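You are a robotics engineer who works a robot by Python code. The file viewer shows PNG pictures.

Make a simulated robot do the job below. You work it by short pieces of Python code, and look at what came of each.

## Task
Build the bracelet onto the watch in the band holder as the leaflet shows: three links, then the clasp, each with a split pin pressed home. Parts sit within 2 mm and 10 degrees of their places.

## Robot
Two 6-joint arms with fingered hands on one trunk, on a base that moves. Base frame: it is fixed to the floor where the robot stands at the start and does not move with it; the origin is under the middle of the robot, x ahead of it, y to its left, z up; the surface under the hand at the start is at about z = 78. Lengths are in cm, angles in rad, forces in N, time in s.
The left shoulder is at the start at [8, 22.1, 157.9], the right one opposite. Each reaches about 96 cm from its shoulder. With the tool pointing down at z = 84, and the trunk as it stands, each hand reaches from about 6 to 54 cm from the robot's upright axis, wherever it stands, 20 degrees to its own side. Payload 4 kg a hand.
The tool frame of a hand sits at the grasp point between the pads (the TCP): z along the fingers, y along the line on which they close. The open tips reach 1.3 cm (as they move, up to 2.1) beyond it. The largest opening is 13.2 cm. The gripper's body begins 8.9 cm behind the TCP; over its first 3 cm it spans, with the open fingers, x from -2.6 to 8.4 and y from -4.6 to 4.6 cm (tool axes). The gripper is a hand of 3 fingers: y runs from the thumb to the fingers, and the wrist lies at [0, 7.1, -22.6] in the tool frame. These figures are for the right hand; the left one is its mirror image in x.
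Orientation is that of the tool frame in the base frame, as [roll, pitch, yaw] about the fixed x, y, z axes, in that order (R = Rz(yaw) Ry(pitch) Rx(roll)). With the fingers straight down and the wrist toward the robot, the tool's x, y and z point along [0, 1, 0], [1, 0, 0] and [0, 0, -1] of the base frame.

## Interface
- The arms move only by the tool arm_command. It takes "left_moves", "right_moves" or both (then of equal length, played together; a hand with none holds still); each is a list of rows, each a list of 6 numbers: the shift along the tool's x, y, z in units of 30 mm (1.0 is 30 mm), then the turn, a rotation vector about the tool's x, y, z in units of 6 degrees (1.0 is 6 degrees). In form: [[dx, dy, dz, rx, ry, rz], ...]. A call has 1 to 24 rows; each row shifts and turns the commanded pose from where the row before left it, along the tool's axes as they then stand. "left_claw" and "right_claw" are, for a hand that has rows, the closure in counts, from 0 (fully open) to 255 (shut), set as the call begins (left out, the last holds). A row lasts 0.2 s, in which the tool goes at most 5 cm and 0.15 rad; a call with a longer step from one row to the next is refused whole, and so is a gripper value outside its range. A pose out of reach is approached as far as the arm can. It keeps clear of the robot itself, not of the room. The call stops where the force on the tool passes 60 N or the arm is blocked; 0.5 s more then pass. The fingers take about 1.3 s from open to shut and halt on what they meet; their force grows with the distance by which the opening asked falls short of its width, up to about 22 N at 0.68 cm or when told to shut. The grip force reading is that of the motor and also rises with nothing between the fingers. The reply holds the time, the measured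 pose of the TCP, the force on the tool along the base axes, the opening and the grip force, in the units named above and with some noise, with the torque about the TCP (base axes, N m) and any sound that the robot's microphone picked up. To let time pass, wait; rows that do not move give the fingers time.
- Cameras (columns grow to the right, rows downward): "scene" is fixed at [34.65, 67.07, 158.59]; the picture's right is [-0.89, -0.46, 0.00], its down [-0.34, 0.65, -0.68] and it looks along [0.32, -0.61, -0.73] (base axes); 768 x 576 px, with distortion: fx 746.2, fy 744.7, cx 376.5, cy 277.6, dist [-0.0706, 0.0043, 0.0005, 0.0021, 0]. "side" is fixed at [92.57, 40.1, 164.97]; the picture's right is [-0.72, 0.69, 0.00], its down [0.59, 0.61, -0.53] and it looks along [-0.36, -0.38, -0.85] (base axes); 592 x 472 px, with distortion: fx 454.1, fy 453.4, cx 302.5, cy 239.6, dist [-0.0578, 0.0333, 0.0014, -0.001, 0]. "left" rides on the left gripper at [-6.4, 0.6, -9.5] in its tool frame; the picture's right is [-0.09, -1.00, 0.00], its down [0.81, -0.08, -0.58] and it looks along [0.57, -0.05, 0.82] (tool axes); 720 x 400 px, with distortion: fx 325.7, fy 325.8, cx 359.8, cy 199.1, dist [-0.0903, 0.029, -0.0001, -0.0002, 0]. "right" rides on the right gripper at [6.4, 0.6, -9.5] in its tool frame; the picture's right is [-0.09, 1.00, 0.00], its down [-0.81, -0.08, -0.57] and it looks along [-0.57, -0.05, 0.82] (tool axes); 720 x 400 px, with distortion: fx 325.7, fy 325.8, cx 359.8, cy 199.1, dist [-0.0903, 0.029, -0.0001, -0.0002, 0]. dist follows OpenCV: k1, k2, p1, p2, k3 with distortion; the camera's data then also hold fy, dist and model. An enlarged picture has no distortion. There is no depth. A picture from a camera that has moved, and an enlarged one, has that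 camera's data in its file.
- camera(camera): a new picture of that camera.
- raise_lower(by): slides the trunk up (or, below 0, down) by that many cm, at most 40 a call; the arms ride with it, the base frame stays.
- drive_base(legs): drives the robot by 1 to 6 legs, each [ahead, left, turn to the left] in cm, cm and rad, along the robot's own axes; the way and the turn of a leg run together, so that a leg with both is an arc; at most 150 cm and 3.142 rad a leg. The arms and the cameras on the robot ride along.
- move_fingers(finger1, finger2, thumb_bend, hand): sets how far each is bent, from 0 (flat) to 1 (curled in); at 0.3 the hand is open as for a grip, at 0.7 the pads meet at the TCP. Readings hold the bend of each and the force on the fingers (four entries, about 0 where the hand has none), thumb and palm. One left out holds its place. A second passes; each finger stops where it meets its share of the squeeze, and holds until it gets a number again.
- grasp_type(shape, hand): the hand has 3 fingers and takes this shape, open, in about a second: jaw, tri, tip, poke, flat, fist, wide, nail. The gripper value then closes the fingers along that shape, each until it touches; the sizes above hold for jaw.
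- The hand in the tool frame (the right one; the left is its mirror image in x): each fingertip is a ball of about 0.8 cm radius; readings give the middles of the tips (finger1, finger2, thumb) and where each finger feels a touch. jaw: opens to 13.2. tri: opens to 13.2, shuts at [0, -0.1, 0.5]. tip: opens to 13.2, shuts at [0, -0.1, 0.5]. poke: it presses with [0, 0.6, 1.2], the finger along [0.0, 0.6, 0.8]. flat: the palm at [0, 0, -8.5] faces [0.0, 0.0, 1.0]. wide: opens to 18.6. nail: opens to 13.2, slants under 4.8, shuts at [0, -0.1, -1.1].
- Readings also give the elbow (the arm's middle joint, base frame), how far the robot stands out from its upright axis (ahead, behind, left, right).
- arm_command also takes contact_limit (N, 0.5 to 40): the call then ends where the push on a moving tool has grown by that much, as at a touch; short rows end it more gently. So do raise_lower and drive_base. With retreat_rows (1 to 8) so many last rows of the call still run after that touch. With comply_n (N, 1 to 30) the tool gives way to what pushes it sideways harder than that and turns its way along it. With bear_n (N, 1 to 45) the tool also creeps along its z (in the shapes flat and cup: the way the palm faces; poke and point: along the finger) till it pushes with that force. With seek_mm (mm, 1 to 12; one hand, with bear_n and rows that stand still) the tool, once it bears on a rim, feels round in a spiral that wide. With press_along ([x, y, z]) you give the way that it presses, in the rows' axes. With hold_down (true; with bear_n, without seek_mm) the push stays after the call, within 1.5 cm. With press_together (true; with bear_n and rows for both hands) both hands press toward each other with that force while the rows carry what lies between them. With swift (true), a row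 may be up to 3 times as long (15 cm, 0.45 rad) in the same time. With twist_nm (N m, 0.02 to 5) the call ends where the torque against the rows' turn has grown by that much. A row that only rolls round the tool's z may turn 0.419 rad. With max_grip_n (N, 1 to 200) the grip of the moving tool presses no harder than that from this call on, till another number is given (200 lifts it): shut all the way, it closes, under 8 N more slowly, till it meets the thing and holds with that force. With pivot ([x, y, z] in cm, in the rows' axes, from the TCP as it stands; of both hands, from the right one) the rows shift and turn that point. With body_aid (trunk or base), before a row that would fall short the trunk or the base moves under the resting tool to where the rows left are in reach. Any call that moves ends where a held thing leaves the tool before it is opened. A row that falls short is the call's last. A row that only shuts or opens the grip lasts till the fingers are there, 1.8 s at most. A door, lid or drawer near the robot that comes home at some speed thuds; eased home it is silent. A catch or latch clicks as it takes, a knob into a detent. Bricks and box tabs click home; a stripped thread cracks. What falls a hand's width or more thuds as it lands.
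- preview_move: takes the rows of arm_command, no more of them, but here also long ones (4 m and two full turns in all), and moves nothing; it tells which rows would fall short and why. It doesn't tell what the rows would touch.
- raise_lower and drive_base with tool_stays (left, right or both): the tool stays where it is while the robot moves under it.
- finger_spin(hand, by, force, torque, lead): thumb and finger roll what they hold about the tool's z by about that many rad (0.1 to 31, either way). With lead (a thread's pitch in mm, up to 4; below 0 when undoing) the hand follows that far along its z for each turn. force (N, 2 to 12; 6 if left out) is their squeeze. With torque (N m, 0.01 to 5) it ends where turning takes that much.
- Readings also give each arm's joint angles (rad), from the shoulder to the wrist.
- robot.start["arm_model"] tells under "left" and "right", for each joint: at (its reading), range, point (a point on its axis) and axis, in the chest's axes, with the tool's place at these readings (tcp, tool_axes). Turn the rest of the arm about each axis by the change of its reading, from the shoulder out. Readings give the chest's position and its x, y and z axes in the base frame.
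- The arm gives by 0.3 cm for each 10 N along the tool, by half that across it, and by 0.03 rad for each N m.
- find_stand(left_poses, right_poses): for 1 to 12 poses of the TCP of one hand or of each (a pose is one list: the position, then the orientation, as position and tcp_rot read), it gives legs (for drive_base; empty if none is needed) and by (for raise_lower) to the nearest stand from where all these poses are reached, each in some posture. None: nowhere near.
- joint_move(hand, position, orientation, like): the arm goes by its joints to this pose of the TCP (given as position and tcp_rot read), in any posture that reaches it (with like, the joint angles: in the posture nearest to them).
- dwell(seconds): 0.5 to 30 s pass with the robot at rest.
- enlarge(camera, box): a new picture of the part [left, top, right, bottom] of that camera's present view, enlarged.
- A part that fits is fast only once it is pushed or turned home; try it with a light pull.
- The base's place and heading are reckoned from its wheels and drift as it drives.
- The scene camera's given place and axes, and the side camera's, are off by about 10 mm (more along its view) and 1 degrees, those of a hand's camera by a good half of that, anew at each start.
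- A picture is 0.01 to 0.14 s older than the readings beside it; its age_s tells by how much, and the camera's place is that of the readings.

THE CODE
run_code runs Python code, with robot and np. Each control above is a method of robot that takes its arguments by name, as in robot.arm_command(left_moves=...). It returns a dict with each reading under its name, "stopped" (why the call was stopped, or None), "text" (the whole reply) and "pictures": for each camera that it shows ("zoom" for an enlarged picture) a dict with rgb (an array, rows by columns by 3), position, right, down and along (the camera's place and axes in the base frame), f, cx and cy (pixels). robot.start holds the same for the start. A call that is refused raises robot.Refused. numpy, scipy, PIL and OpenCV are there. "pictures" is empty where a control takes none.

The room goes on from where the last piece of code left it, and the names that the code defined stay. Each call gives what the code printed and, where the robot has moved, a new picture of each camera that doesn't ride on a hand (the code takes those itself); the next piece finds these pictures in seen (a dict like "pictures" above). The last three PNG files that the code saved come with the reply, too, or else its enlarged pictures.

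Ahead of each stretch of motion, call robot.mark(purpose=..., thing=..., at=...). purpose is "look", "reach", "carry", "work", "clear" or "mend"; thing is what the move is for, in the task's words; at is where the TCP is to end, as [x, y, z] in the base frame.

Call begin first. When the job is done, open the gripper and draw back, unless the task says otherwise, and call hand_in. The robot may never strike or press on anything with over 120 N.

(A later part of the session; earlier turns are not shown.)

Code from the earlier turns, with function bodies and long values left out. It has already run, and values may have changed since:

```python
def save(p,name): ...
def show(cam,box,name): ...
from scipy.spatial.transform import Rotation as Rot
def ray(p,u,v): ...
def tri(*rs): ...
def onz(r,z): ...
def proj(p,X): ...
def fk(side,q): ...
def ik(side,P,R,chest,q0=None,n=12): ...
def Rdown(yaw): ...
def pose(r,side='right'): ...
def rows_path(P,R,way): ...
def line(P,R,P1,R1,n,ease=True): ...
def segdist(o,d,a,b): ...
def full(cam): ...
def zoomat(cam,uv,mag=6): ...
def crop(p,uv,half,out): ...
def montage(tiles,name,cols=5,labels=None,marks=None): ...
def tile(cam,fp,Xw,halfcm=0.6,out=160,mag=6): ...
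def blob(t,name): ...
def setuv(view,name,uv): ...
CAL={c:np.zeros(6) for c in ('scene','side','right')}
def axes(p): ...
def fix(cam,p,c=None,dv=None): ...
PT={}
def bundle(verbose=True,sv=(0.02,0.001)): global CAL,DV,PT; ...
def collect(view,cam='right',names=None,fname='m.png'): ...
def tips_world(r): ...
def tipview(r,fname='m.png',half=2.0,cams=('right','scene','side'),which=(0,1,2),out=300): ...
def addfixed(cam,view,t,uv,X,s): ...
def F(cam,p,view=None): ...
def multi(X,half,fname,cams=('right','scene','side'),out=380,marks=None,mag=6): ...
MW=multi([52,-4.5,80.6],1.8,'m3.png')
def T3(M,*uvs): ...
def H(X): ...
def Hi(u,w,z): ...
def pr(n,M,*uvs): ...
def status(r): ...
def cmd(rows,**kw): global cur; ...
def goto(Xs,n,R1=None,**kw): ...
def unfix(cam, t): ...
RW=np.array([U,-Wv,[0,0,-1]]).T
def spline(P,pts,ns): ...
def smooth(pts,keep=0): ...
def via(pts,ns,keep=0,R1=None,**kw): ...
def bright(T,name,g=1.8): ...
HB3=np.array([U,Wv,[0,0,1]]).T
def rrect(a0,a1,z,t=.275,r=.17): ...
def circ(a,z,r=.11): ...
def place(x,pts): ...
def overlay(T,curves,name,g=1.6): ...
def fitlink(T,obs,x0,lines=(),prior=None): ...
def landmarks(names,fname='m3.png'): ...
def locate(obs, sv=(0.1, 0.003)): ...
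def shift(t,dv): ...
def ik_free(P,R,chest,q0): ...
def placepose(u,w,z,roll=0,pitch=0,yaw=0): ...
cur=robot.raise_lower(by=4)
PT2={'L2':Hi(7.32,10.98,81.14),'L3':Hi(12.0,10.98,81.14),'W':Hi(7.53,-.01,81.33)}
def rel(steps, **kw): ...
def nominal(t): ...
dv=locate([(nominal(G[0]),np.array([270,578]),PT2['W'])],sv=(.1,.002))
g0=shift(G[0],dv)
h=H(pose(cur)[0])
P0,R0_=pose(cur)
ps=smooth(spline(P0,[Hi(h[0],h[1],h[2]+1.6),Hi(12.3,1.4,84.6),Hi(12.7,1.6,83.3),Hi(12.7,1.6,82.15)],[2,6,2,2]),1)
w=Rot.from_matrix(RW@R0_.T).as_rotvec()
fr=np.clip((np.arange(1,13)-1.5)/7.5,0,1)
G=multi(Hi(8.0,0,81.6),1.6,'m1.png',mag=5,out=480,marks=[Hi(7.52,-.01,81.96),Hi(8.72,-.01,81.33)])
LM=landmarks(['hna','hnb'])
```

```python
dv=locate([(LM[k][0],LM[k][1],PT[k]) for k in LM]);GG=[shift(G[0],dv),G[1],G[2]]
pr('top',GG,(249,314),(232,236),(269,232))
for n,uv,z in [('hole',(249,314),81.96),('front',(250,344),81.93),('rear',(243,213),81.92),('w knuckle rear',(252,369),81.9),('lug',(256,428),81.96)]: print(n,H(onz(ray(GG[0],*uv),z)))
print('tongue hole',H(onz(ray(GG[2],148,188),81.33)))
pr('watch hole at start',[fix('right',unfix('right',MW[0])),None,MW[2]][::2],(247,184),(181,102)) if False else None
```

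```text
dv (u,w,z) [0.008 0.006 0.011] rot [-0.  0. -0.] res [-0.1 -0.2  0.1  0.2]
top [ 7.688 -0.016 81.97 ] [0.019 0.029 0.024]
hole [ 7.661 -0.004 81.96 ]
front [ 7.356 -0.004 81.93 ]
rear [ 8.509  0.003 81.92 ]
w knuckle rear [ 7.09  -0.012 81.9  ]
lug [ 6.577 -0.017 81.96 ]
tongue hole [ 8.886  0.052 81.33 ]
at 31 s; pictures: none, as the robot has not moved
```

```python
r=rel([(-.08,0,0),(-.07,0,0)])
G=multi(Hi(7.8,0,81.7),1.3,'m1.png',mag=6,out=480,marks=[Hi(7.52,-.01,81.96),Hi(8.72,-.01,81.33)]);
LM=landmarks(['hna','hnb']);dv=locate([(LM[k][0],LM[k][1],PT[k]) for k in LM]);GG=[shift(G[0],dv),G[1],G[2]]
```

```text
t 31.4 H [10.825  1.646 82.05 ] rot err [-0.002  0.005  0.003] F [-0.6, 0.9, -0.7] w 1.68 grip 0.0 stopped None
  tips [[1.13, 1.64, 0.53], [-1.2, 1.75, 0.5], [0.03, -1.74, 0.51]] bend [0.65, 0.65, 0.65] ff [0.0, 0.0, 0.0, 0.0, 0.0, 0.0] chest z 145.65
[('hna', array([88.843, 85.151])), ('hnb', array([88.498, 83.501]))]
dv (u,w,z) [ 0.023  0.045 -0.015] rot [-0.    -0.    -0.001] res [-0.2 -0.4  0.1  0.4]
at 31 s; pictures: scene, side, m1.png, m3.png
```

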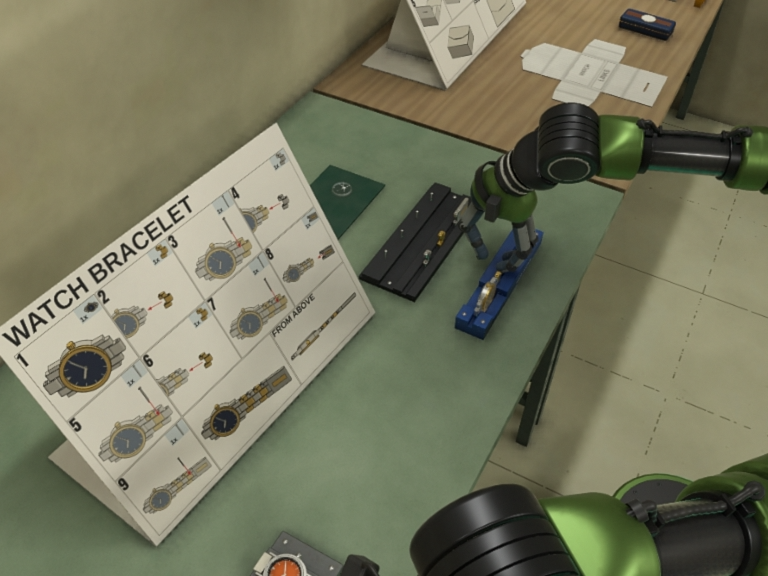

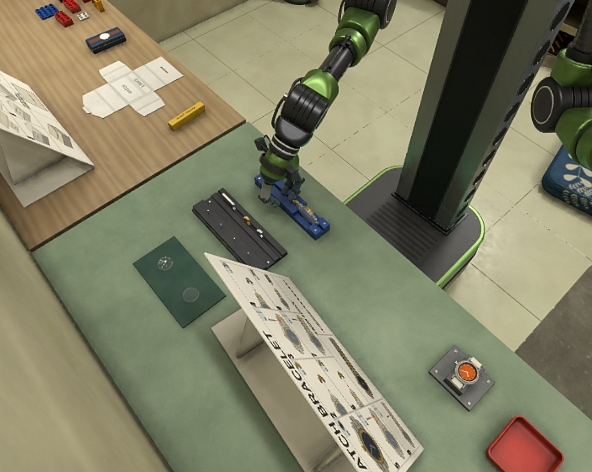

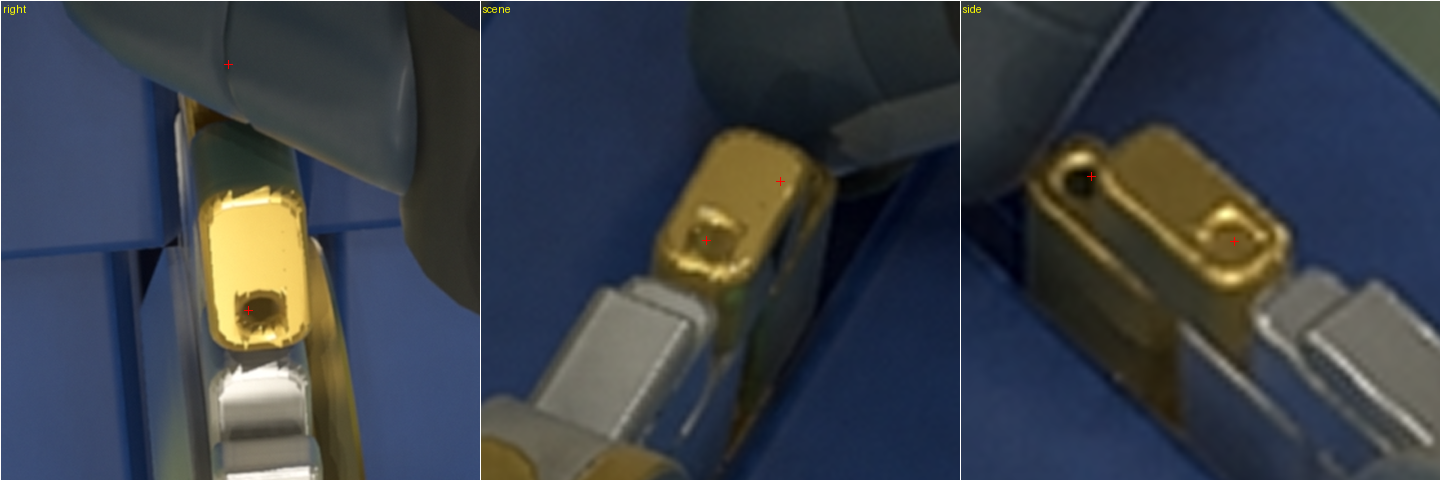

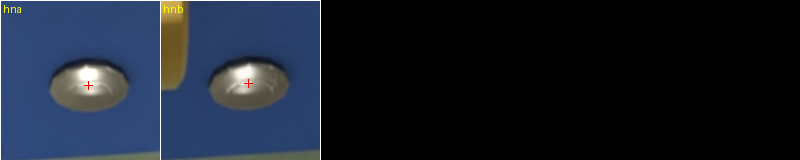

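```python
pr('top',GG,(260,311),(233,239),(270,240))
for n,uv,z in [('hole',(260,311),81.96),('front',(260,350),81.93),('w knuckle rear',(262,367),81.9),('lug',(266,438),81.96)]: print(n,H(onz(ray(GG[0],*uv),z)))
for T in (Hi(5.5,16.4,81.1),Hi(20.5,16.4,81.1),Hi(20.5,16.4,84)):
    print(ik_free(T,RW,np.array(cur['chest position']),cur['right_joint angles']))
import time
```

```text
top [ 7.555 -0.019 81.947] [0.008 0.014 0.012]
hole [ 7.557 -0.016 81.96 ]
front [ 7.238 -0.008 81.93 ]
w knuckle rear [ 7.078 -0.017 81.9  ]
lug [ 6.583 -0.017 81.96 ]
[-0.334  0.628  0.63  -0.406 -0.64  -2.514]
[-0.067  0.458  0.92  -0.111 -0.69  -2.971]
[-0.067  0.431  1.05  -0.099 -0.792 -2.987]
at 31 s; pictures: none, as the robot has not moved
```

```python
nT=np.array([-1.2,1.25,0]);nT/=np.linalg.norm(nT)      # thumb -> finger2 in the tool
ax=np.cross(nT,[0,0,1.])                                # turning about it by + sends finger2 down
RP=RW@Rot.from_rotvec([0,0,np.radians(8)]).as_matrix()@Rot.from_rotvec(-ax*np.radians(3.3)).as_matrix()
print('finger2 lower than thumb by',-(RP@np.array([-1.2,1.25,.1]))[2])
PINCH=np.array([-.47,0,.42])
def tcp_for(X,R,pt): return np.array(X)-R@pt
p1=H(PT['p1']);Xg=tcp_for(Hi(p1[0],p1[1]+.03,80.78),RP,PINCH);hg=H(Xg);print(hg)
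robot.mark(purpose='reach',thing='first split pin',at=[float(v) for v in Xg])
h=H(pose(cur)[0])
r=via([Hi(h[0]+.35,h[1],h[2]+.5),Hi(h[0]+.2,h[1]+1,84.0),Hi(hg[0]+.2,hg[1]-.8,84.0),Hi(hg[0],hg[1],83.0),Hi(hg[0],hg[1],hg[2]+.1)],[1,2,7,2,3],keep=1,R1=RP)
save(full('right'),'r.png')
G=multi(Hi(p1[0],p1[1],80.5),2.2,'m1.png',mag=3,out=480,marks=[PT['p1']]);montage(bright(G,'',1.5),'m1.png',3,None,[[proj(t,PT['p1'])] for t in G])
```

```text
finger2 lower than thumb by 8.882767233289733e-05
[ 5.437 16.37  81.181]
t 34.9 H [ 5.362 16.431 81.43 ] rot err [-0.039 -0.05   0.136] F [-0.2, -0.4, -0.5] w 1.68 grip 0.0 stopped None
  tips [[1.13, 1.64, 0.53], [-1.2, 1.75, 0.5], [0.03, -1.74, 0.51]] bend [0.65, 0.65, 0.65] ff [0.1, 0.0, 0.0, 0.0, 0.0, 0.0] chest z 145.73
at 35 s; pictures: scene, side, r.png, m1.png
```

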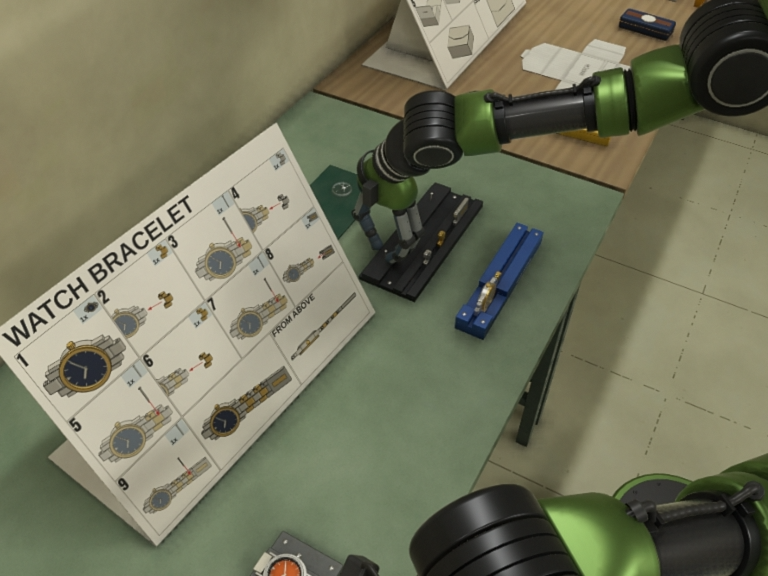

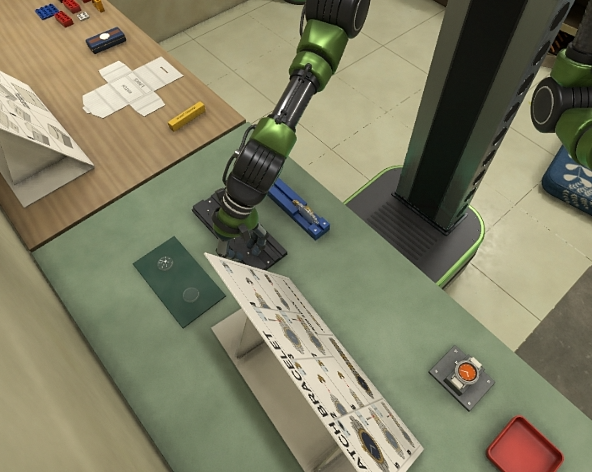

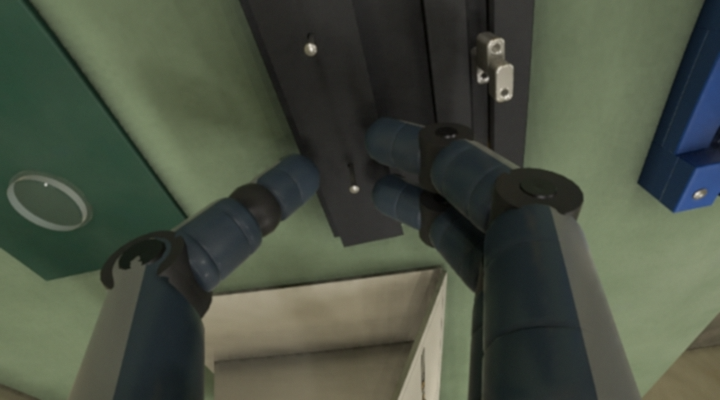

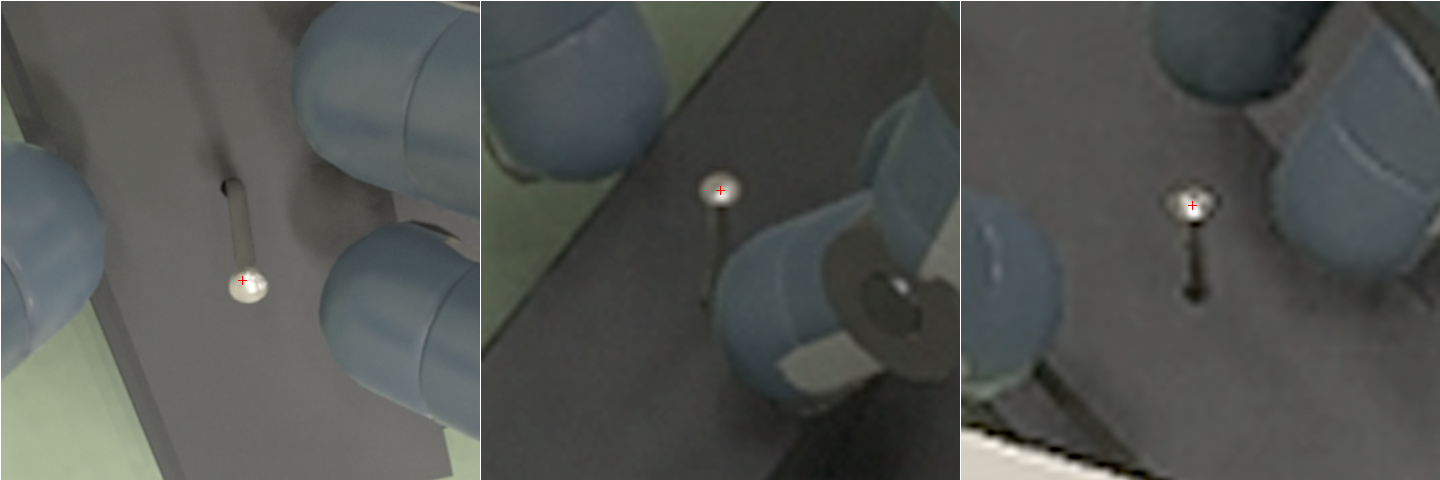

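```python
def holetile(X,half=.6,out=240):
    fp=fix('right',full('right'));z=zoomat('right',proj(fp,X));zf=fix('right',z);return crop(z,proj(zf,X),half*z['f']/((X-zf['position'])@zf['along']),out)
LM=landmarks(['p1','p2','hna']);t2=holetile(PT2['L2']);montage([t2],'m2.png',1)
dv=locate([(LM[k][0],LM[k][1],PT[k]) for k in LM])
def truepose(dv):
    P,R=pose(cur);Rd=Rot.from_rotvec(dv[3:]).as_matrix();cam=fix('right',full('right'))['position']
    return cam+dv[:3]+Rd@(P-cam),Rd@R
Pt,Rt=truepose(dv);print('true tcp',H(Pt),'want',hg,'pin head in tool',Rt.T@(PT['p1']-Pt))
g0=shift(G[0],dv);print('base',H(onz(ray(g0,235,188),79.52)))
for i,(c,uv) in enumerate([('f2',[(407,307),(795-480,318),(1360-960,195)]),('thumb',[(18,230),(580-480,95),(975-960,285)])]):
    X,e=tri(*[ray(t,*q) for t,q in zip([g0,G[1],G[2]],uv)]);print(c,Rt.T@(X-Pt),np.round(e,2))
```

```text
[('p1', array([86.611, 87.259])), ('p2', array([86.825, 88.628])), ('hna', array([87.344, 86.22 ]))]
dv (u,w,z) [ 0.057  0.025 -0.02 ] rot [ 0.    -0.001 -0.001] res [ 0.2  0.  -0.2 -0.2 -0.1  0.1]
true tcp [ 5.426 16.467 81.407] want [ 5.437 16.37  81.181] pin head in tool [-0.444  0.128  0.296]
base [ 4.986 16.451 79.52 ]
f2 [-1.068  1.499  0.658] [0.03 0.05 0.03]
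thumb [ 0.151 -1.884  0.596] [0.04 0.05 0.02]
at 35 s; pictures: m3.png, m2.png
```

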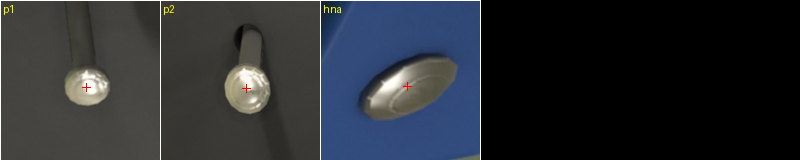

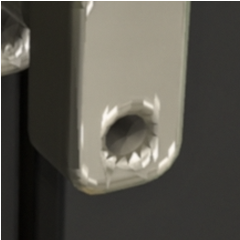

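```python
def tipview2(cs,dv,fname='m.png',half=1.4,out=380,rad=.8):
    Pt,Rt=truepose(dv);T=[];Mk=[];Lb=[]
    for c in cs:
        X=Pt+Rt@np.array(c)
        for cam in ('right','scene','side'):
            fp=fix(cam,full(cam));z=zoomat(cam,proj(fp,X),4 if cam=='right' else 6);zf=fix(cam,z)
            t=fix(cam,crop(z,proj(zf,X),half*z['f']/((X-zf['position'])@zf['along']),out))
            if cam=='right': t=shift(t,dv)
            d=X-t['position'];d/=np.linalg.norm(d);e1=np.cross(d,[0,0,1]);e1/=np.linalg.norm(e1);e2=np.cross(d,e1)
            Mk.append([proj(t,X)]+[proj(t,X+rad*(np.cos(a)*e1+np.sin(a)*e2)) for a in np.arange(0,6.28,.3927)]);T.append(t);Lb.append(cam)
    montage(bright(T,'',1.6),fname,3,Lb,Mk);return T
TT=tipview2([(-1.07,1.55,.6),(.15,-1.8,.55)],dv)
```

```text
at 35 s; pictures: m.png
```

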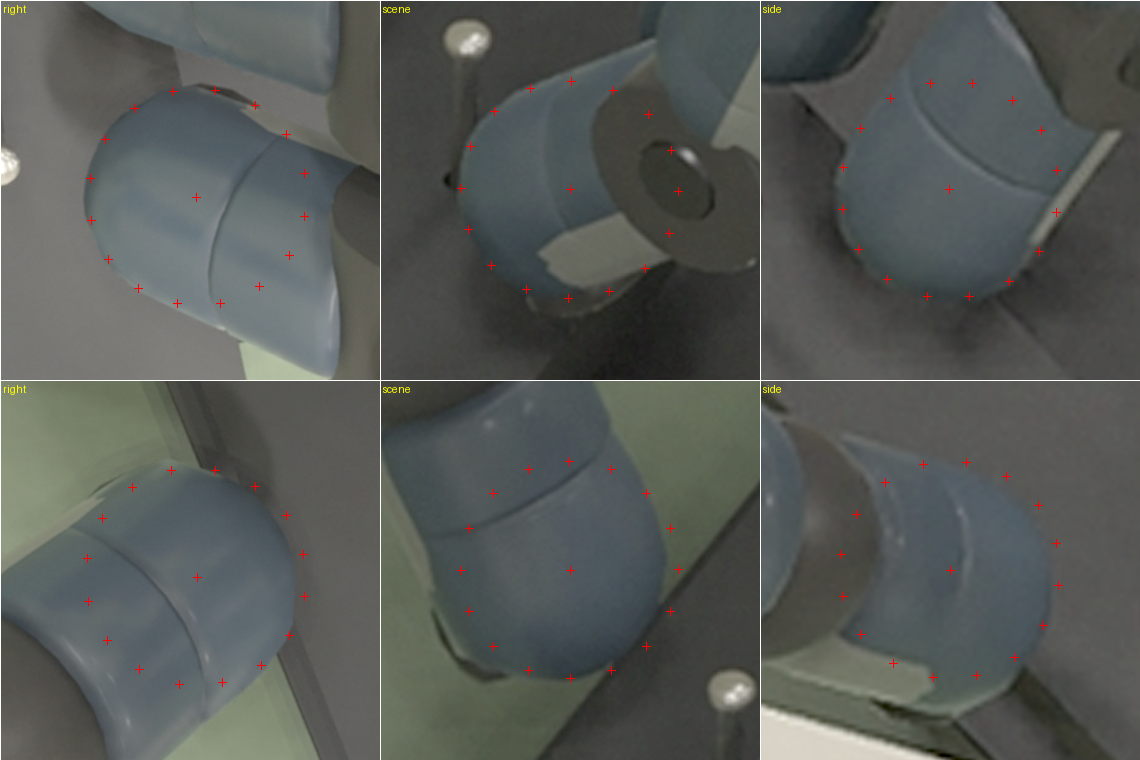

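```python
r=rel([(.01,-.12,-.07),(.01,-.11,-.07)])
LM=landmarks(['p1','p2','hna']);dv=locate([(LM[k][0],LM[k][1],PT[k]) for k in LM])
Pt,Rt=truepose(dv);pt=Rt.T@(PT['p1']-Pt);print('true tcp',H(Pt),'pin head in tool',pt)
if abs(pt[0]+.46)<.15 and abs(pt[1]+.12)<.15 and H(Pt)[2]>81.17:
    cur=robot.move_fingers(finger2=.78,thumb_bend=.78,hand='right');status(cur)
G=multi(Hi(p1[0],p1[1],80.5),1.7,'m1.png',mag=4,out=480,marks=[PT['p1']]);montage(bright(G,'',1.6),'m1.png',3,None,[[proj(t,PT['p1'])] for t in G])
```

```text
t 35.6 H [ 5.442 16.204 81.17 ] rot err [-0.039 -0.05   0.134] F [-0.2, 0.0, -0.4] w 1.68 grip 0.1 stopped None
  tips [[1.13, 1.64, 0.53], [-1.2, 1.75, 0.5], [0.03, -1.74, 0.51]] bend [0.65, 0.65, 0.65] ff [0.0, 0.0, 0.0, 0.0, 0.0, 0.1] chest z 145.73
[('p1', array([80.389, 74.283])), ('p2', array([78.841, 73.633])), ('hna', array([86.829, 72.326]))]
dv (u,w,z) [-0.043  0.001  0.003] rot [ 0.     0.    -0.001] res [-0.   0.1  0.1 -0.1 -0.1  0. ]
true tcp [ 5.398 16.219 81.176] pin head in tool [-0.461 -0.112  0.055]
t 36.9 H [ 5.404 16.163 81.09 ] rot err [-0.039 -0.05   0.134] F [-0.5, -1.0, -0.2] w 0.87 grip 3.4 stopped None
  tips [[1.13, 1.64, 0.53], [-1.2, 0.6, 0.06], [0.02, -0.45, 0.08]] bend [0.65, 0.72, 0.76] ff [0.0, 3.2, 0.0, 0.0, 3.7, 0.0] chest z 145.73
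   left_mean force [0.09, 0.12, 0.09]
   right_mean force [0.02, -0.03, -0.12]
   right_touch [None, [-0.71, 0.28, -0.1], [-0.52, 0.07, 0.09]]
at 37 s; pictures: scene, side, m3.png, m1.png
```

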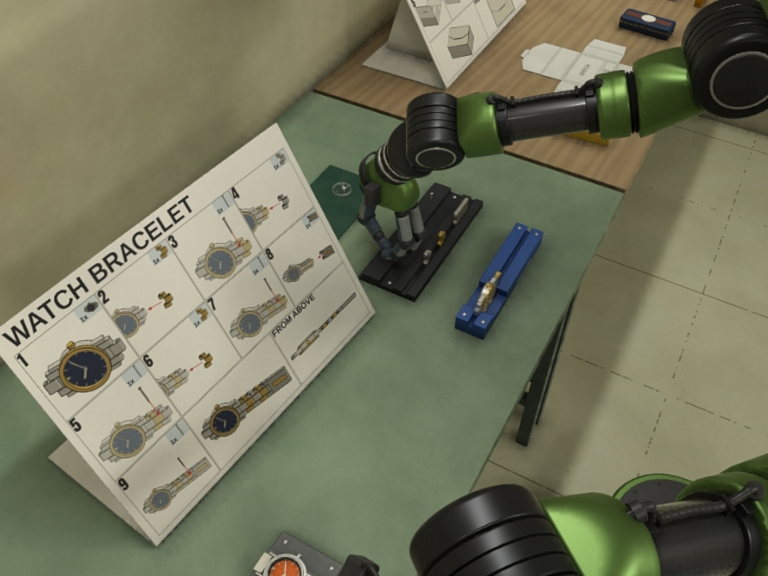

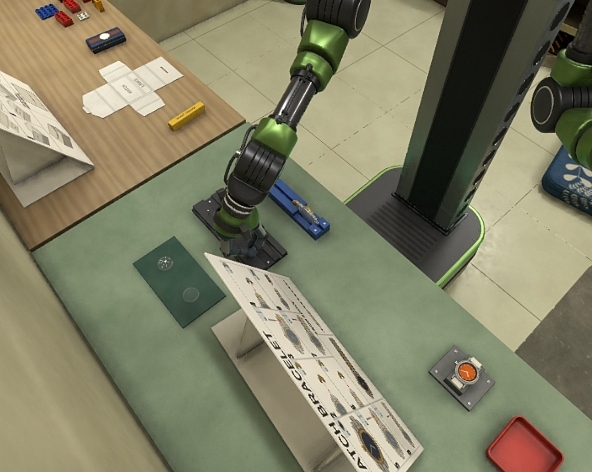

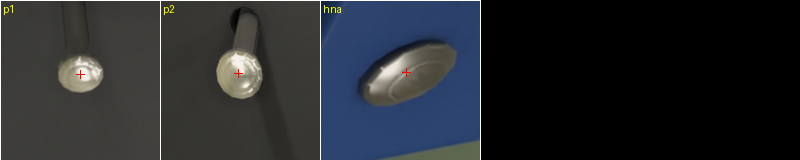

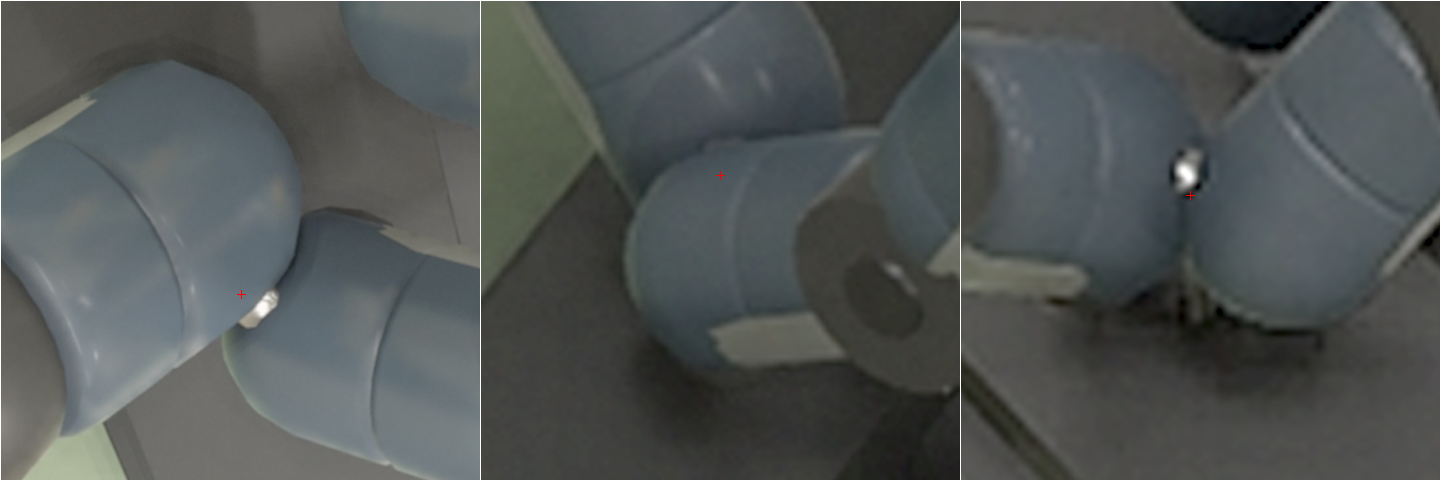

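```python
J1=Hi(7.555,-.018,81.96)
PINCH=np.array([-.5,.15,0.0])
Xh=tcp_for(J1+[0,0,2.75],RP,PINCH);hh=H(Xh);print(hh)
robot.mark(purpose='carry',thing='first split pin',at=[float(v) for v in tcp_for(J1+[0,0,1.1],RP,PINCH)])
h=H(pose(cur)[0])
r=via([Hi(h[0],h[1],h[2]+.8),Hi(h[0],h[1],h[2]+1.6),Hi(h[0]+.3,h[1]-1.5,85.0),Hi(hh[0],hh[1]+1.2,85.4),Hi(*hh)],[3,1,2,7,2],keep=4,R1=RP)
save(full('right'),'r.png')
G=multi(J1+[0,0,1.2],2.0,'m1.png',mag=3,out=480);montage(bright(G,'',1.4),'m1.png',3,None,[[proj(t,J1)] for t in G])
```

```text
[ 8.07   0.06  84.684]
t 40.4 H [ 8.05   0.113 84.88 ] rot err [-0.042 -0.045  0.141] F [-0.2, 0.6, 0.1] w 0.62 grip 5.4 stopped None
  tips [[1.13, 1.64, 0.53], [-1.16, 0.86, 0.14], [-0.02, -0.06, -0.11]] bend [0.65, 0.71, 0.79] ff [0.1, 5.2, 0.0, 0.0, 5.5, 0.0] chest z 145.64
   right_touch [None, [-0.77, 0.52, -0.03], [-0.61, 0.38, -0.13]]
at 40 s; pictures: scene, side, r.png, m1.png
```

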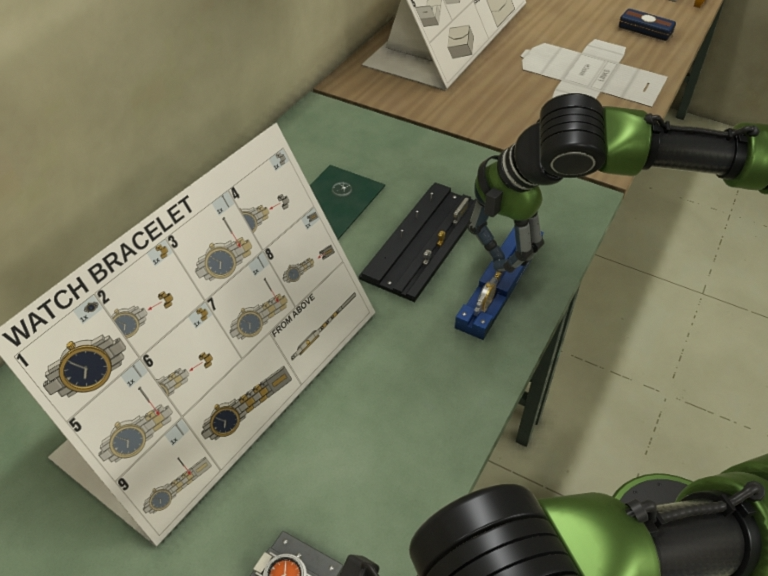

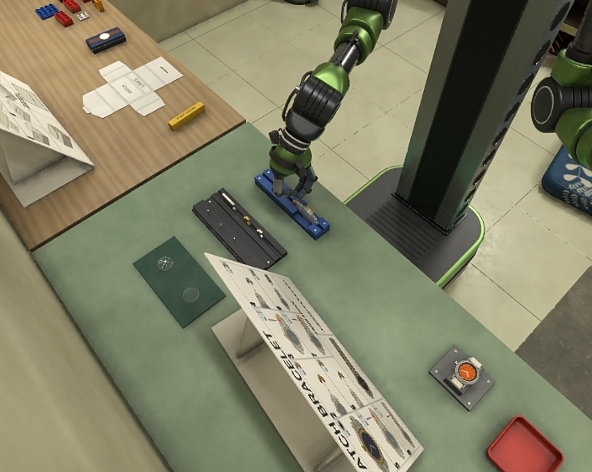

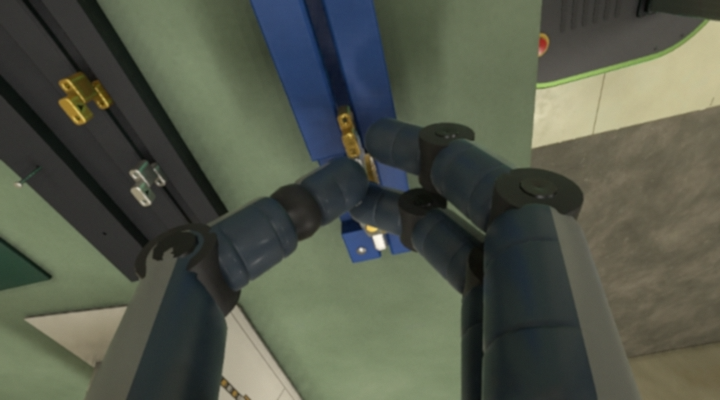

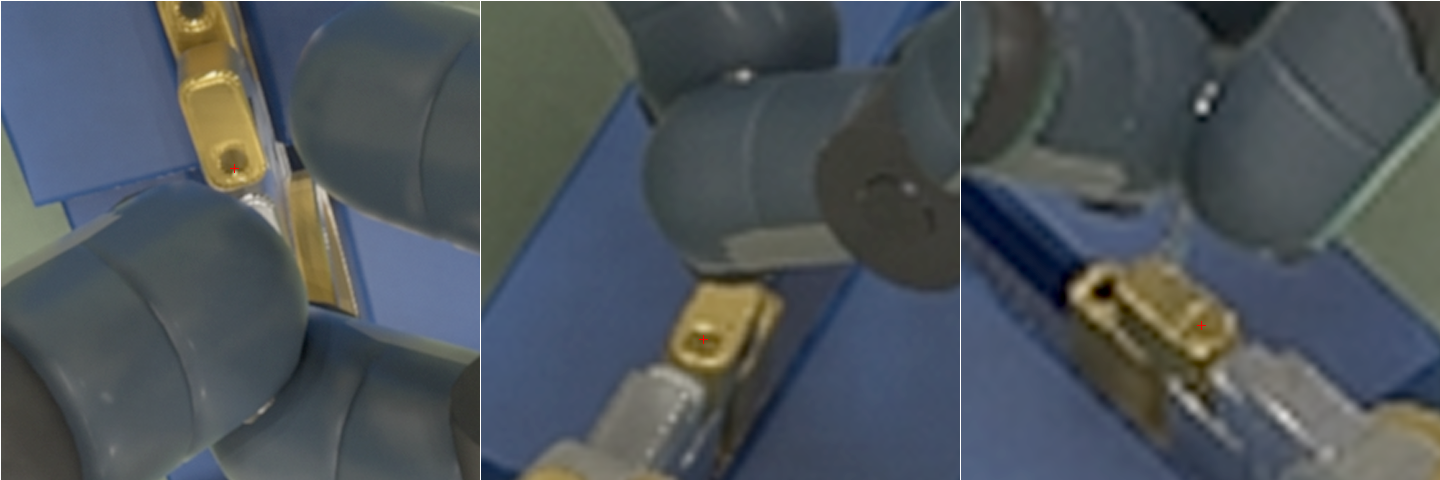

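```python
def avgtile(cam,X,half,out=600,n=12,mag=6,dv=None):
    fp=fix(cam,full(cam));uv=proj(fp,X);acc=0;rng=np.random.default_rng(1);ref=None
    for i in range(n):
        z=zoomat(cam,uv+(rng.uniform(-4,4,2) if i else 0),mag);zf=fix(cam,z)
        t=crop(z,proj(zf,X),half*z['f']/((X-zf['position'])@zf['along']),out)
        acc=acc+t['rgb'].astype(float)
        if ref is None: ref=t
    ref['rgb']=np.clip(acc/n,0,255).astype(np.uint8);ref['flt']=acc/n
    t=fix(cam,ref)
    return shift(t,dv) if (dv is not None and cam=='right') else t
def stretch(T,name,marks=None,lo=1,hi=92):
    TT=[]
    for t in T:
        a=t['flt'];l,h=np.percentile(a,lo),np.percentile(a,hi);q=dict(t);q['rgb']=(255*np.clip((a-l)/(h-l),0,1)**.8).astype(np.uint8);TT.append(q)
    montage(TT,name,len(TT),None,None if marks is None else [[proj(t,m) for m in marks] for t in T])
t0=time.time()
A=[avgtile('side',J1+[0,0,1.5],1.5,n=16),avgtile('scene',J1+[0,0,1.5],1.5,n=8)];print(time.time()-t0)
stretch(A,'m1.png')
LM=landmarks(['hna','p2','p3']);dv=locate([(LM[k][0],LM[k][1],PT[k]) for k in LM])
Ah=avgtile('right',J1+[0,-.05,2.9],.9,n=3,dv=dv);stretch([Ah],'m2.png',hi=99)
```

```text
44.713717222213745
[('hna', array([79.393, 74.499])), ('p2', array([76.832, 73.896]))]
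dv (u,w,z) [-0.034  0.009  0.008] rot [0.    0.001 0.   ] res [-0.  0.  0.  0.]
at 40 s; pictures: m1.png, m3.png, m2.png
```

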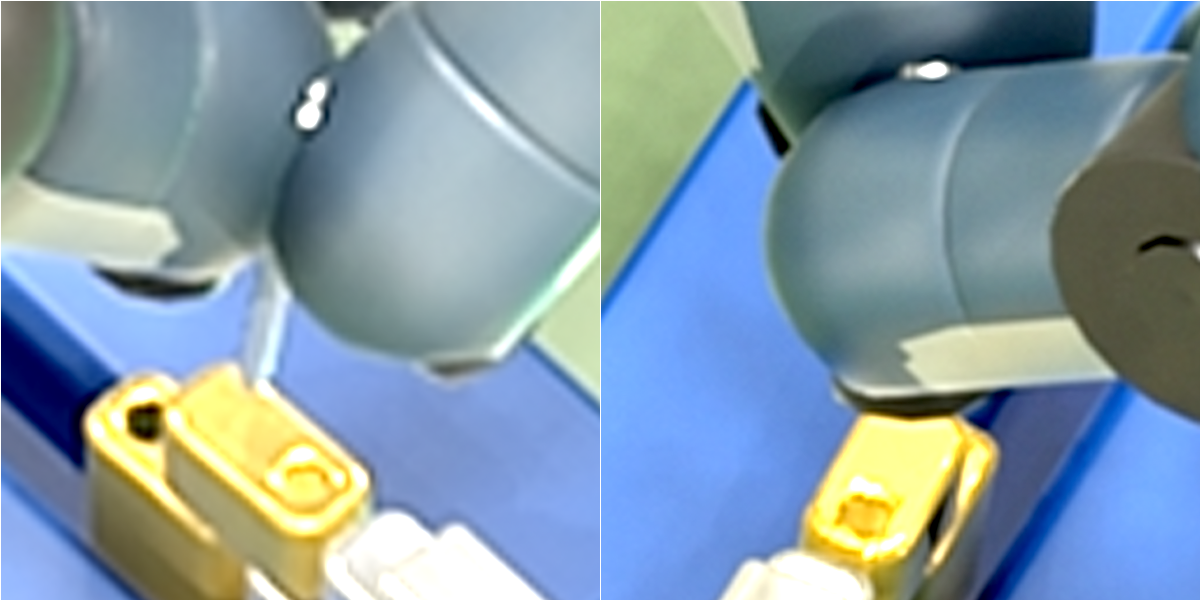

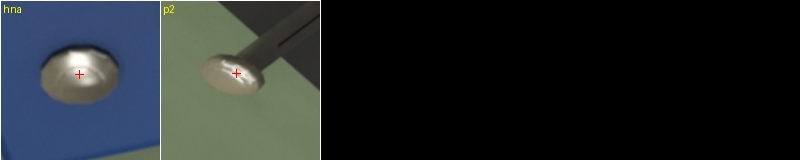

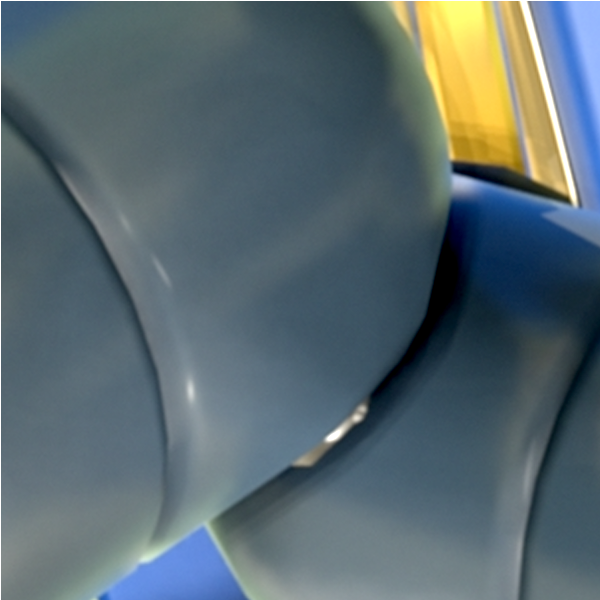

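```python
Xhead,e=tri(ray(A[0],313,103),ray(A[1],328,76),ray(Ah,333,432));print('head',H(Xhead),np.round(e,3))
def onsphere(r,C,L):
    o,d=r;b=(o-C)@d;c=(o-C)@(o-C)-L*L;return o+d*(-b+np.sqrt(b*b-c))
for L in (2.3,2.4):
  for uv in ((257,388),(258,378),(255,398)):
    Xt=onsphere(ray(A[0],*uv),Xhead,L);a=HB3.T@(Xt-Xhead)/L;print(L,uv,'tip',H(Xt),'dir',a,'tilt',np.degrees(np.arccos(-a[2])),'scene px',proj(A[1],Xt),'hand px',proj(shift(G[0],dv),Xt))
Pt,Rt=truepose(dv);print('head in tool',Rt.T@(Xhead-Pt))
print('left joints',cur['left_joint angles'],cur['left_position'],cur['chest position'])
```

```text
head [ 7.367 -0.021 85.249] [0.04  0.023 0.025]
2.3 (257, 388) tip [ 7.561  0.271 82.976] dir [ 0.084  0.127 -0.988] tilt 8.757182823498312 scene px [235.926 346.091] hand px [205.43  230.825]
2.3 (258, 378) tip [ 7.605  0.226 82.975] dir [ 0.103  0.107 -0.989] tilt 8.565716800835277 scene px [247.698 343.922] hand px [209.229 225.193]
2.3 (255, 398) tip [ 7.519  0.321 82.98 ] dir [ 0.066  0.149 -0.987] tilt 9.35520793432001 scene px [223.446 347.313] hand px [201.031 236.549]
2.4 (257, 388) tip [ 7.618  0.223 82.875] dir [ 0.104  0.102 -0.989] tilt 8.380241214936346 scene px [246.972 356.325] hand px [208.855 217.614]
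2.4 (258, 378) tip [ 7.661  0.179 82.876] dir [ 0.122  0.083 -0.989] tilt 8.511862567651905 scene px [258.532 353.957] hand px [212.588 212.219]
2.4 (255, 398) tip [ 7.577  0.272 82.876] dir [ 0.087  0.122 -0.989] tilt 8.633281813899321 scene px [234.731 357.773] hand px [204.531 223.067]
head in tool [-0.631  0.246 -0.32 ]
left joints [0.85, 0.101, 0.0, 1.951, 0.002, -1.805, 0.0] [43.71, 62.52, 102.14] [0.2, 0.19, 145.64]
at 40 s; pictures: none, as the robot has not moved
```

```python
chn=np.array(cur['chest position']);qL=np.array(cur['left_joint angles'])
Jm=Hi(9.2,0,82.6)
def lookpose(C,offdeg,roll=0):
    v=Jm-np.array(C);v/=np.linalg.norm(v)
    x0=np.cross([0,0,1],v);x0/=np.linalg.norm(x0);y0=np.cross(v,x0)
    R=np.array([x0,y0,v]).T@Rot.from_rotvec([0,0,np.radians(roll)]).as_matrix()@Rot.from_rotvec([0,-np.radians(offdeg),0]).as_matrix()
    return np.array(C)-R@np.array([-6.4,.6,-9.5]),R
cands=[]
for C in ([31,8,90],[30,4,90],[29,0,90]):
  for roll in (0,-30,-60):
    Pl,Rl_=lookpose(C,16,roll);s=ik('left',Pl,Rl_,chn,n=5)
    print(C,roll,'tcp',Pl,'z',Rl_[:,2],[np.round(x,2) for x in s])
```

```text
[31, 8, 90] 0 tcp [41.44   4.944 86.363] z [ 0.594 -0.758 -0.27 ] [array([-0.06, -0.39,  1.77,  0.55, -1.06, -0.99]), array([-0.06, -0.39,  1.77, -2.59,  1.06,  2.15])]
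[31, 8, 90] -30 tcp [40.607  4.586 84.744] z [ 0.647 -0.75  -0.138] [array([ 0.05, -0.34,  1.56,  0.94, -1.21, -0.96]), array([ 0.05, -0.34,  1.56, -2.2 ,  1.21,  2.18])]
[31, 8, 90] -60 tcp [39.487  3.525 83.714] z [ 0.728 -0.684 -0.041] [array([ 0.06, -0.31,  1.34,  1.32, -1.3 , -0.85]), array([ 0.06, -0.31,  1.34, -1.82,  1.3 ,  2.29])]
[30, 4, 90] 0 tcp [40.75   2.671 86.227] z [ 0.704 -0.652 -0.282] [array([-0.3 , -0.45,  1.8 ,  0.39, -0.88, -0.57]), array([-0.3 , -0.45,  1.8 , -2.76,  0.88,  2.57])]
[30, 4, 90] -30 tcp [39.965  2.194 84.615] z [ 0.757 -0.636 -0.151] [array([-0.18, -0.42,  1.61,  0.96, -0.9 , -0.72]), array([-0.18, -0.42,  1.61, -2.19,  0.9 ,  2.42])]
[30, 4, 90] -60 tcp [39.017  0.973 83.589] z [ 0.828 -0.559 -0.054] [array([-0.22, -0.38,  1.39,  1.53, -0.92, -0.8 ]), array([-0.22, -0.38,  1.39, -1.62,  0.92,  2.34])]
[29, 0, 90] 0 tcp [39.797  0.535 86.165] z [ 0.803 -0.521 -0.288] [array([-0.59, -0.47,  1.82,  0.07, -0.77,  0.02])]
[29, 0, 90] -30 tcp [39.096 -0.066 84.556] z [ 0.853 -0.497 -0.156] [array([-0.51, -0.46,  1.64,  0.81, -0.53, -0.28]), array([-0.51, -0.46,  1.64, -2.34,  0.53,  2.86])]
[29, 0, 90] -60 tcp [38.364 -1.429 83.531] z [ 0.911 -0.409 -0.06 ] [array([-0.61, -0.41,  1.41,  1.92, -0.46, -0.91]), array([-0.61, -0.41,  1.41, -1.23,  0.46,  2.23])]
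at 40 s; pictures: none, as the robot has not moved
```

```python
Pl,Rl_=lookpose([31,8,90.3],16,0)
q1=np.zeros(7);q1[[0,1,3,4,5,6]]=[s for s in ik('left',Pl,Rl_,chn,n=5) if s[4]<0][0]
PL,RL=pose(cur,'left');pa,ra,_=fk('left',qL);pb,rb,_=fk('left',q1);wayL=[];N=24
for i in range(1,N+1):
    t=i/N;s=.6*t+.4*(3*t*t-2*t**3)
    p,r_,pts=fk('left',qL+(q1-qL)*s);wayL.append((p+(1-s)*(PL-pa)+s*(Pl-pb)+[0,0,3*np.sin(np.pi*s)],r_))
    if i%3==0: print(wayL[-1][0],r_[:,2],pts[3]+chn,pts[5]+chn)
wayL[-1]=(Pl,Rl_)
rowsL=rows_path(PL,RL,wayL);print(np.linalg.norm(np.array(rowsL)[:,3:],axis=1).max()*np.radians(6),np.linalg.norm(np.array(rowsL)[:,:3],axis=1).max()*3)
def upright(dirH):
    a=HB3@np.array(dirH);a/=np.linalg.norm(a);c=np.cross(a,[0,0,-1.]);return Rot.from_rotvec(c/np.linalg.norm(c)*np.arcsin(np.linalg.norm(c))).as_matrix()
P0,R0_=pose(cur);Xt=onsphere(ray(A[0],257,388),Xhead,2.4)
Rc=upright(HB3.T@(Xt-Xhead));P1=J1+[0,0,.7]+Rc@(Pt-Xt)+(P0-Pt);R1=Rc@R0_;print(H(P1))
wayR=line(P0,R0_,P1,R1,8)+[(P1,R1)]*(N-8)
rowsR=rows_path(P0,R0_,wayR)
print(robot.preview_move(left_moves=rowsL,right_moves=rowsR)['text'])
```

```text
[ 47.631  57.331 100.875] [ 0.657  0.487 -0.576] [ 11.974  26.346 108.467] [ 35.568  49.061 119.022]
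[51.451 49.871 99.325] [ 0.772  0.307 -0.556] [ 10.63   24.499 108.18 ] [ 37.171  44.923 116.084]
[53.926 40.727 97.525] [ 0.849  0.083 -0.522] [  8.65   22.811 108.012] [ 38.083  39.984 112.789]
[54.282 30.956 95.425] [ 0.867 -0.155 -0.473] [  6.153  21.627 108.028] [ 37.927  34.76  109.422]
[52.454 21.77  93.042] [ 0.829 -0.373 -0.417] [  3.406  21.151 108.247] [ 36.64   29.843 106.24 ]
[49.04  14.138 90.562] [ 0.753 -0.549 -0.361] [  0.752  21.385 108.635] [ 34.491  25.739 103.458]
[45.014  8.538 88.296] [ 0.667 -0.676 -0.314] [ -1.498  22.12  109.112] [ 31.99   22.728 101.226]
[41.408  4.968 86.551] [ 0.592 -0.756 -0.28 ] [ -3.135  23.011 109.566] [29.738 20.83  99.636]
0.09084936984086384 3.3487972974716795
[ 8.196  0.075 84.613]
every row is in reach
left fingertips at the last pose, as now bent (base frame): [[42.6, 2.6, 93.6], [44.4, 4.1, 93.4], [39.9, 5.9, 79.3]]
right fingertips at the last pose, as now bent (base frame): [[49.9, -6.5, 84.1], [51.1, -4.3, 84.6], [51.7, -5.7, 84.6]]
at 40 s; pictures: scene, side
```

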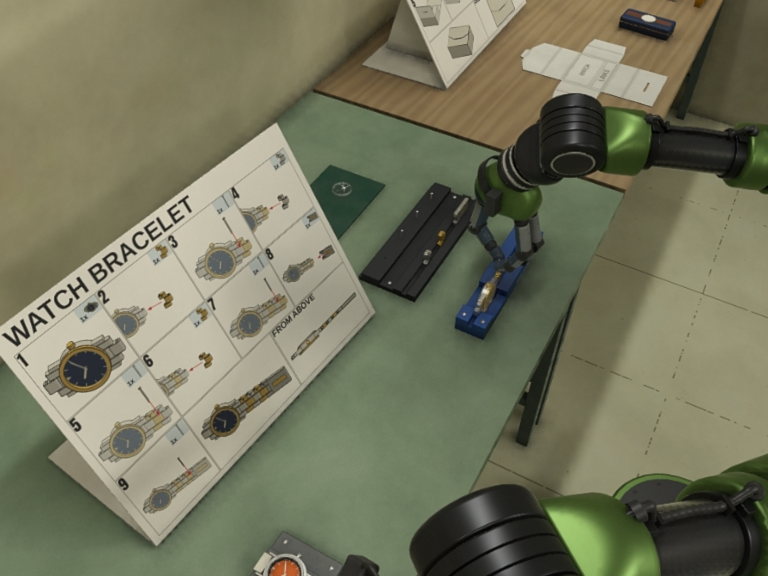

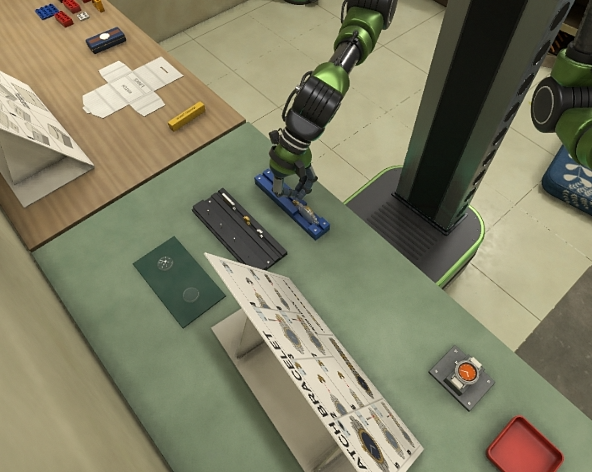

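```python
robot.mark(purpose='look',thing="split pin's tip and the link's hole, with the left hand's camera",at=[float(v) for v in Pl])
r=cmd(rowsR,left_moves=rowsL,left_claw=232);print(r['left_position'],r['left_ft_force'],r['left_joint angles'])
CAL['left']=np.zeros(6)
LF=full('left');save(LF,'l.png')
ZL=zoomat('left',proj(LF,J1+[0,0,.7]),4);save(ZL,'z1.png')
```

```text
t 46.4 H [ 8.306 -0.026 84.43 ] rot err [-0.146 -0.138  0.142] F [-0.3, -0.1, 0.3] w 0.61 grip 5.0 stopped None
  tips [[1.13, 1.64, 0.53], [-1.16, 0.86, 0.14], [-0.02, -0.06, -0.11]] bend [0.65, 0.71, 0.79] ff [0.0, 5.4, 0.0, 0.1, 5.6, 0.1] chest z 145.61
   right_touch [None, [-0.69, 0.42, -0.03], [-0.61, 0.38, -0.02]]
[41.39, 4.84, 86.5] [-0.2, -0.1, -0.3] [-0.059, -0.405, 0.0, 1.791, 0.534, -1.075, -0.983]
at 46 s; pictures: scene, side, l.png, z1.png
```

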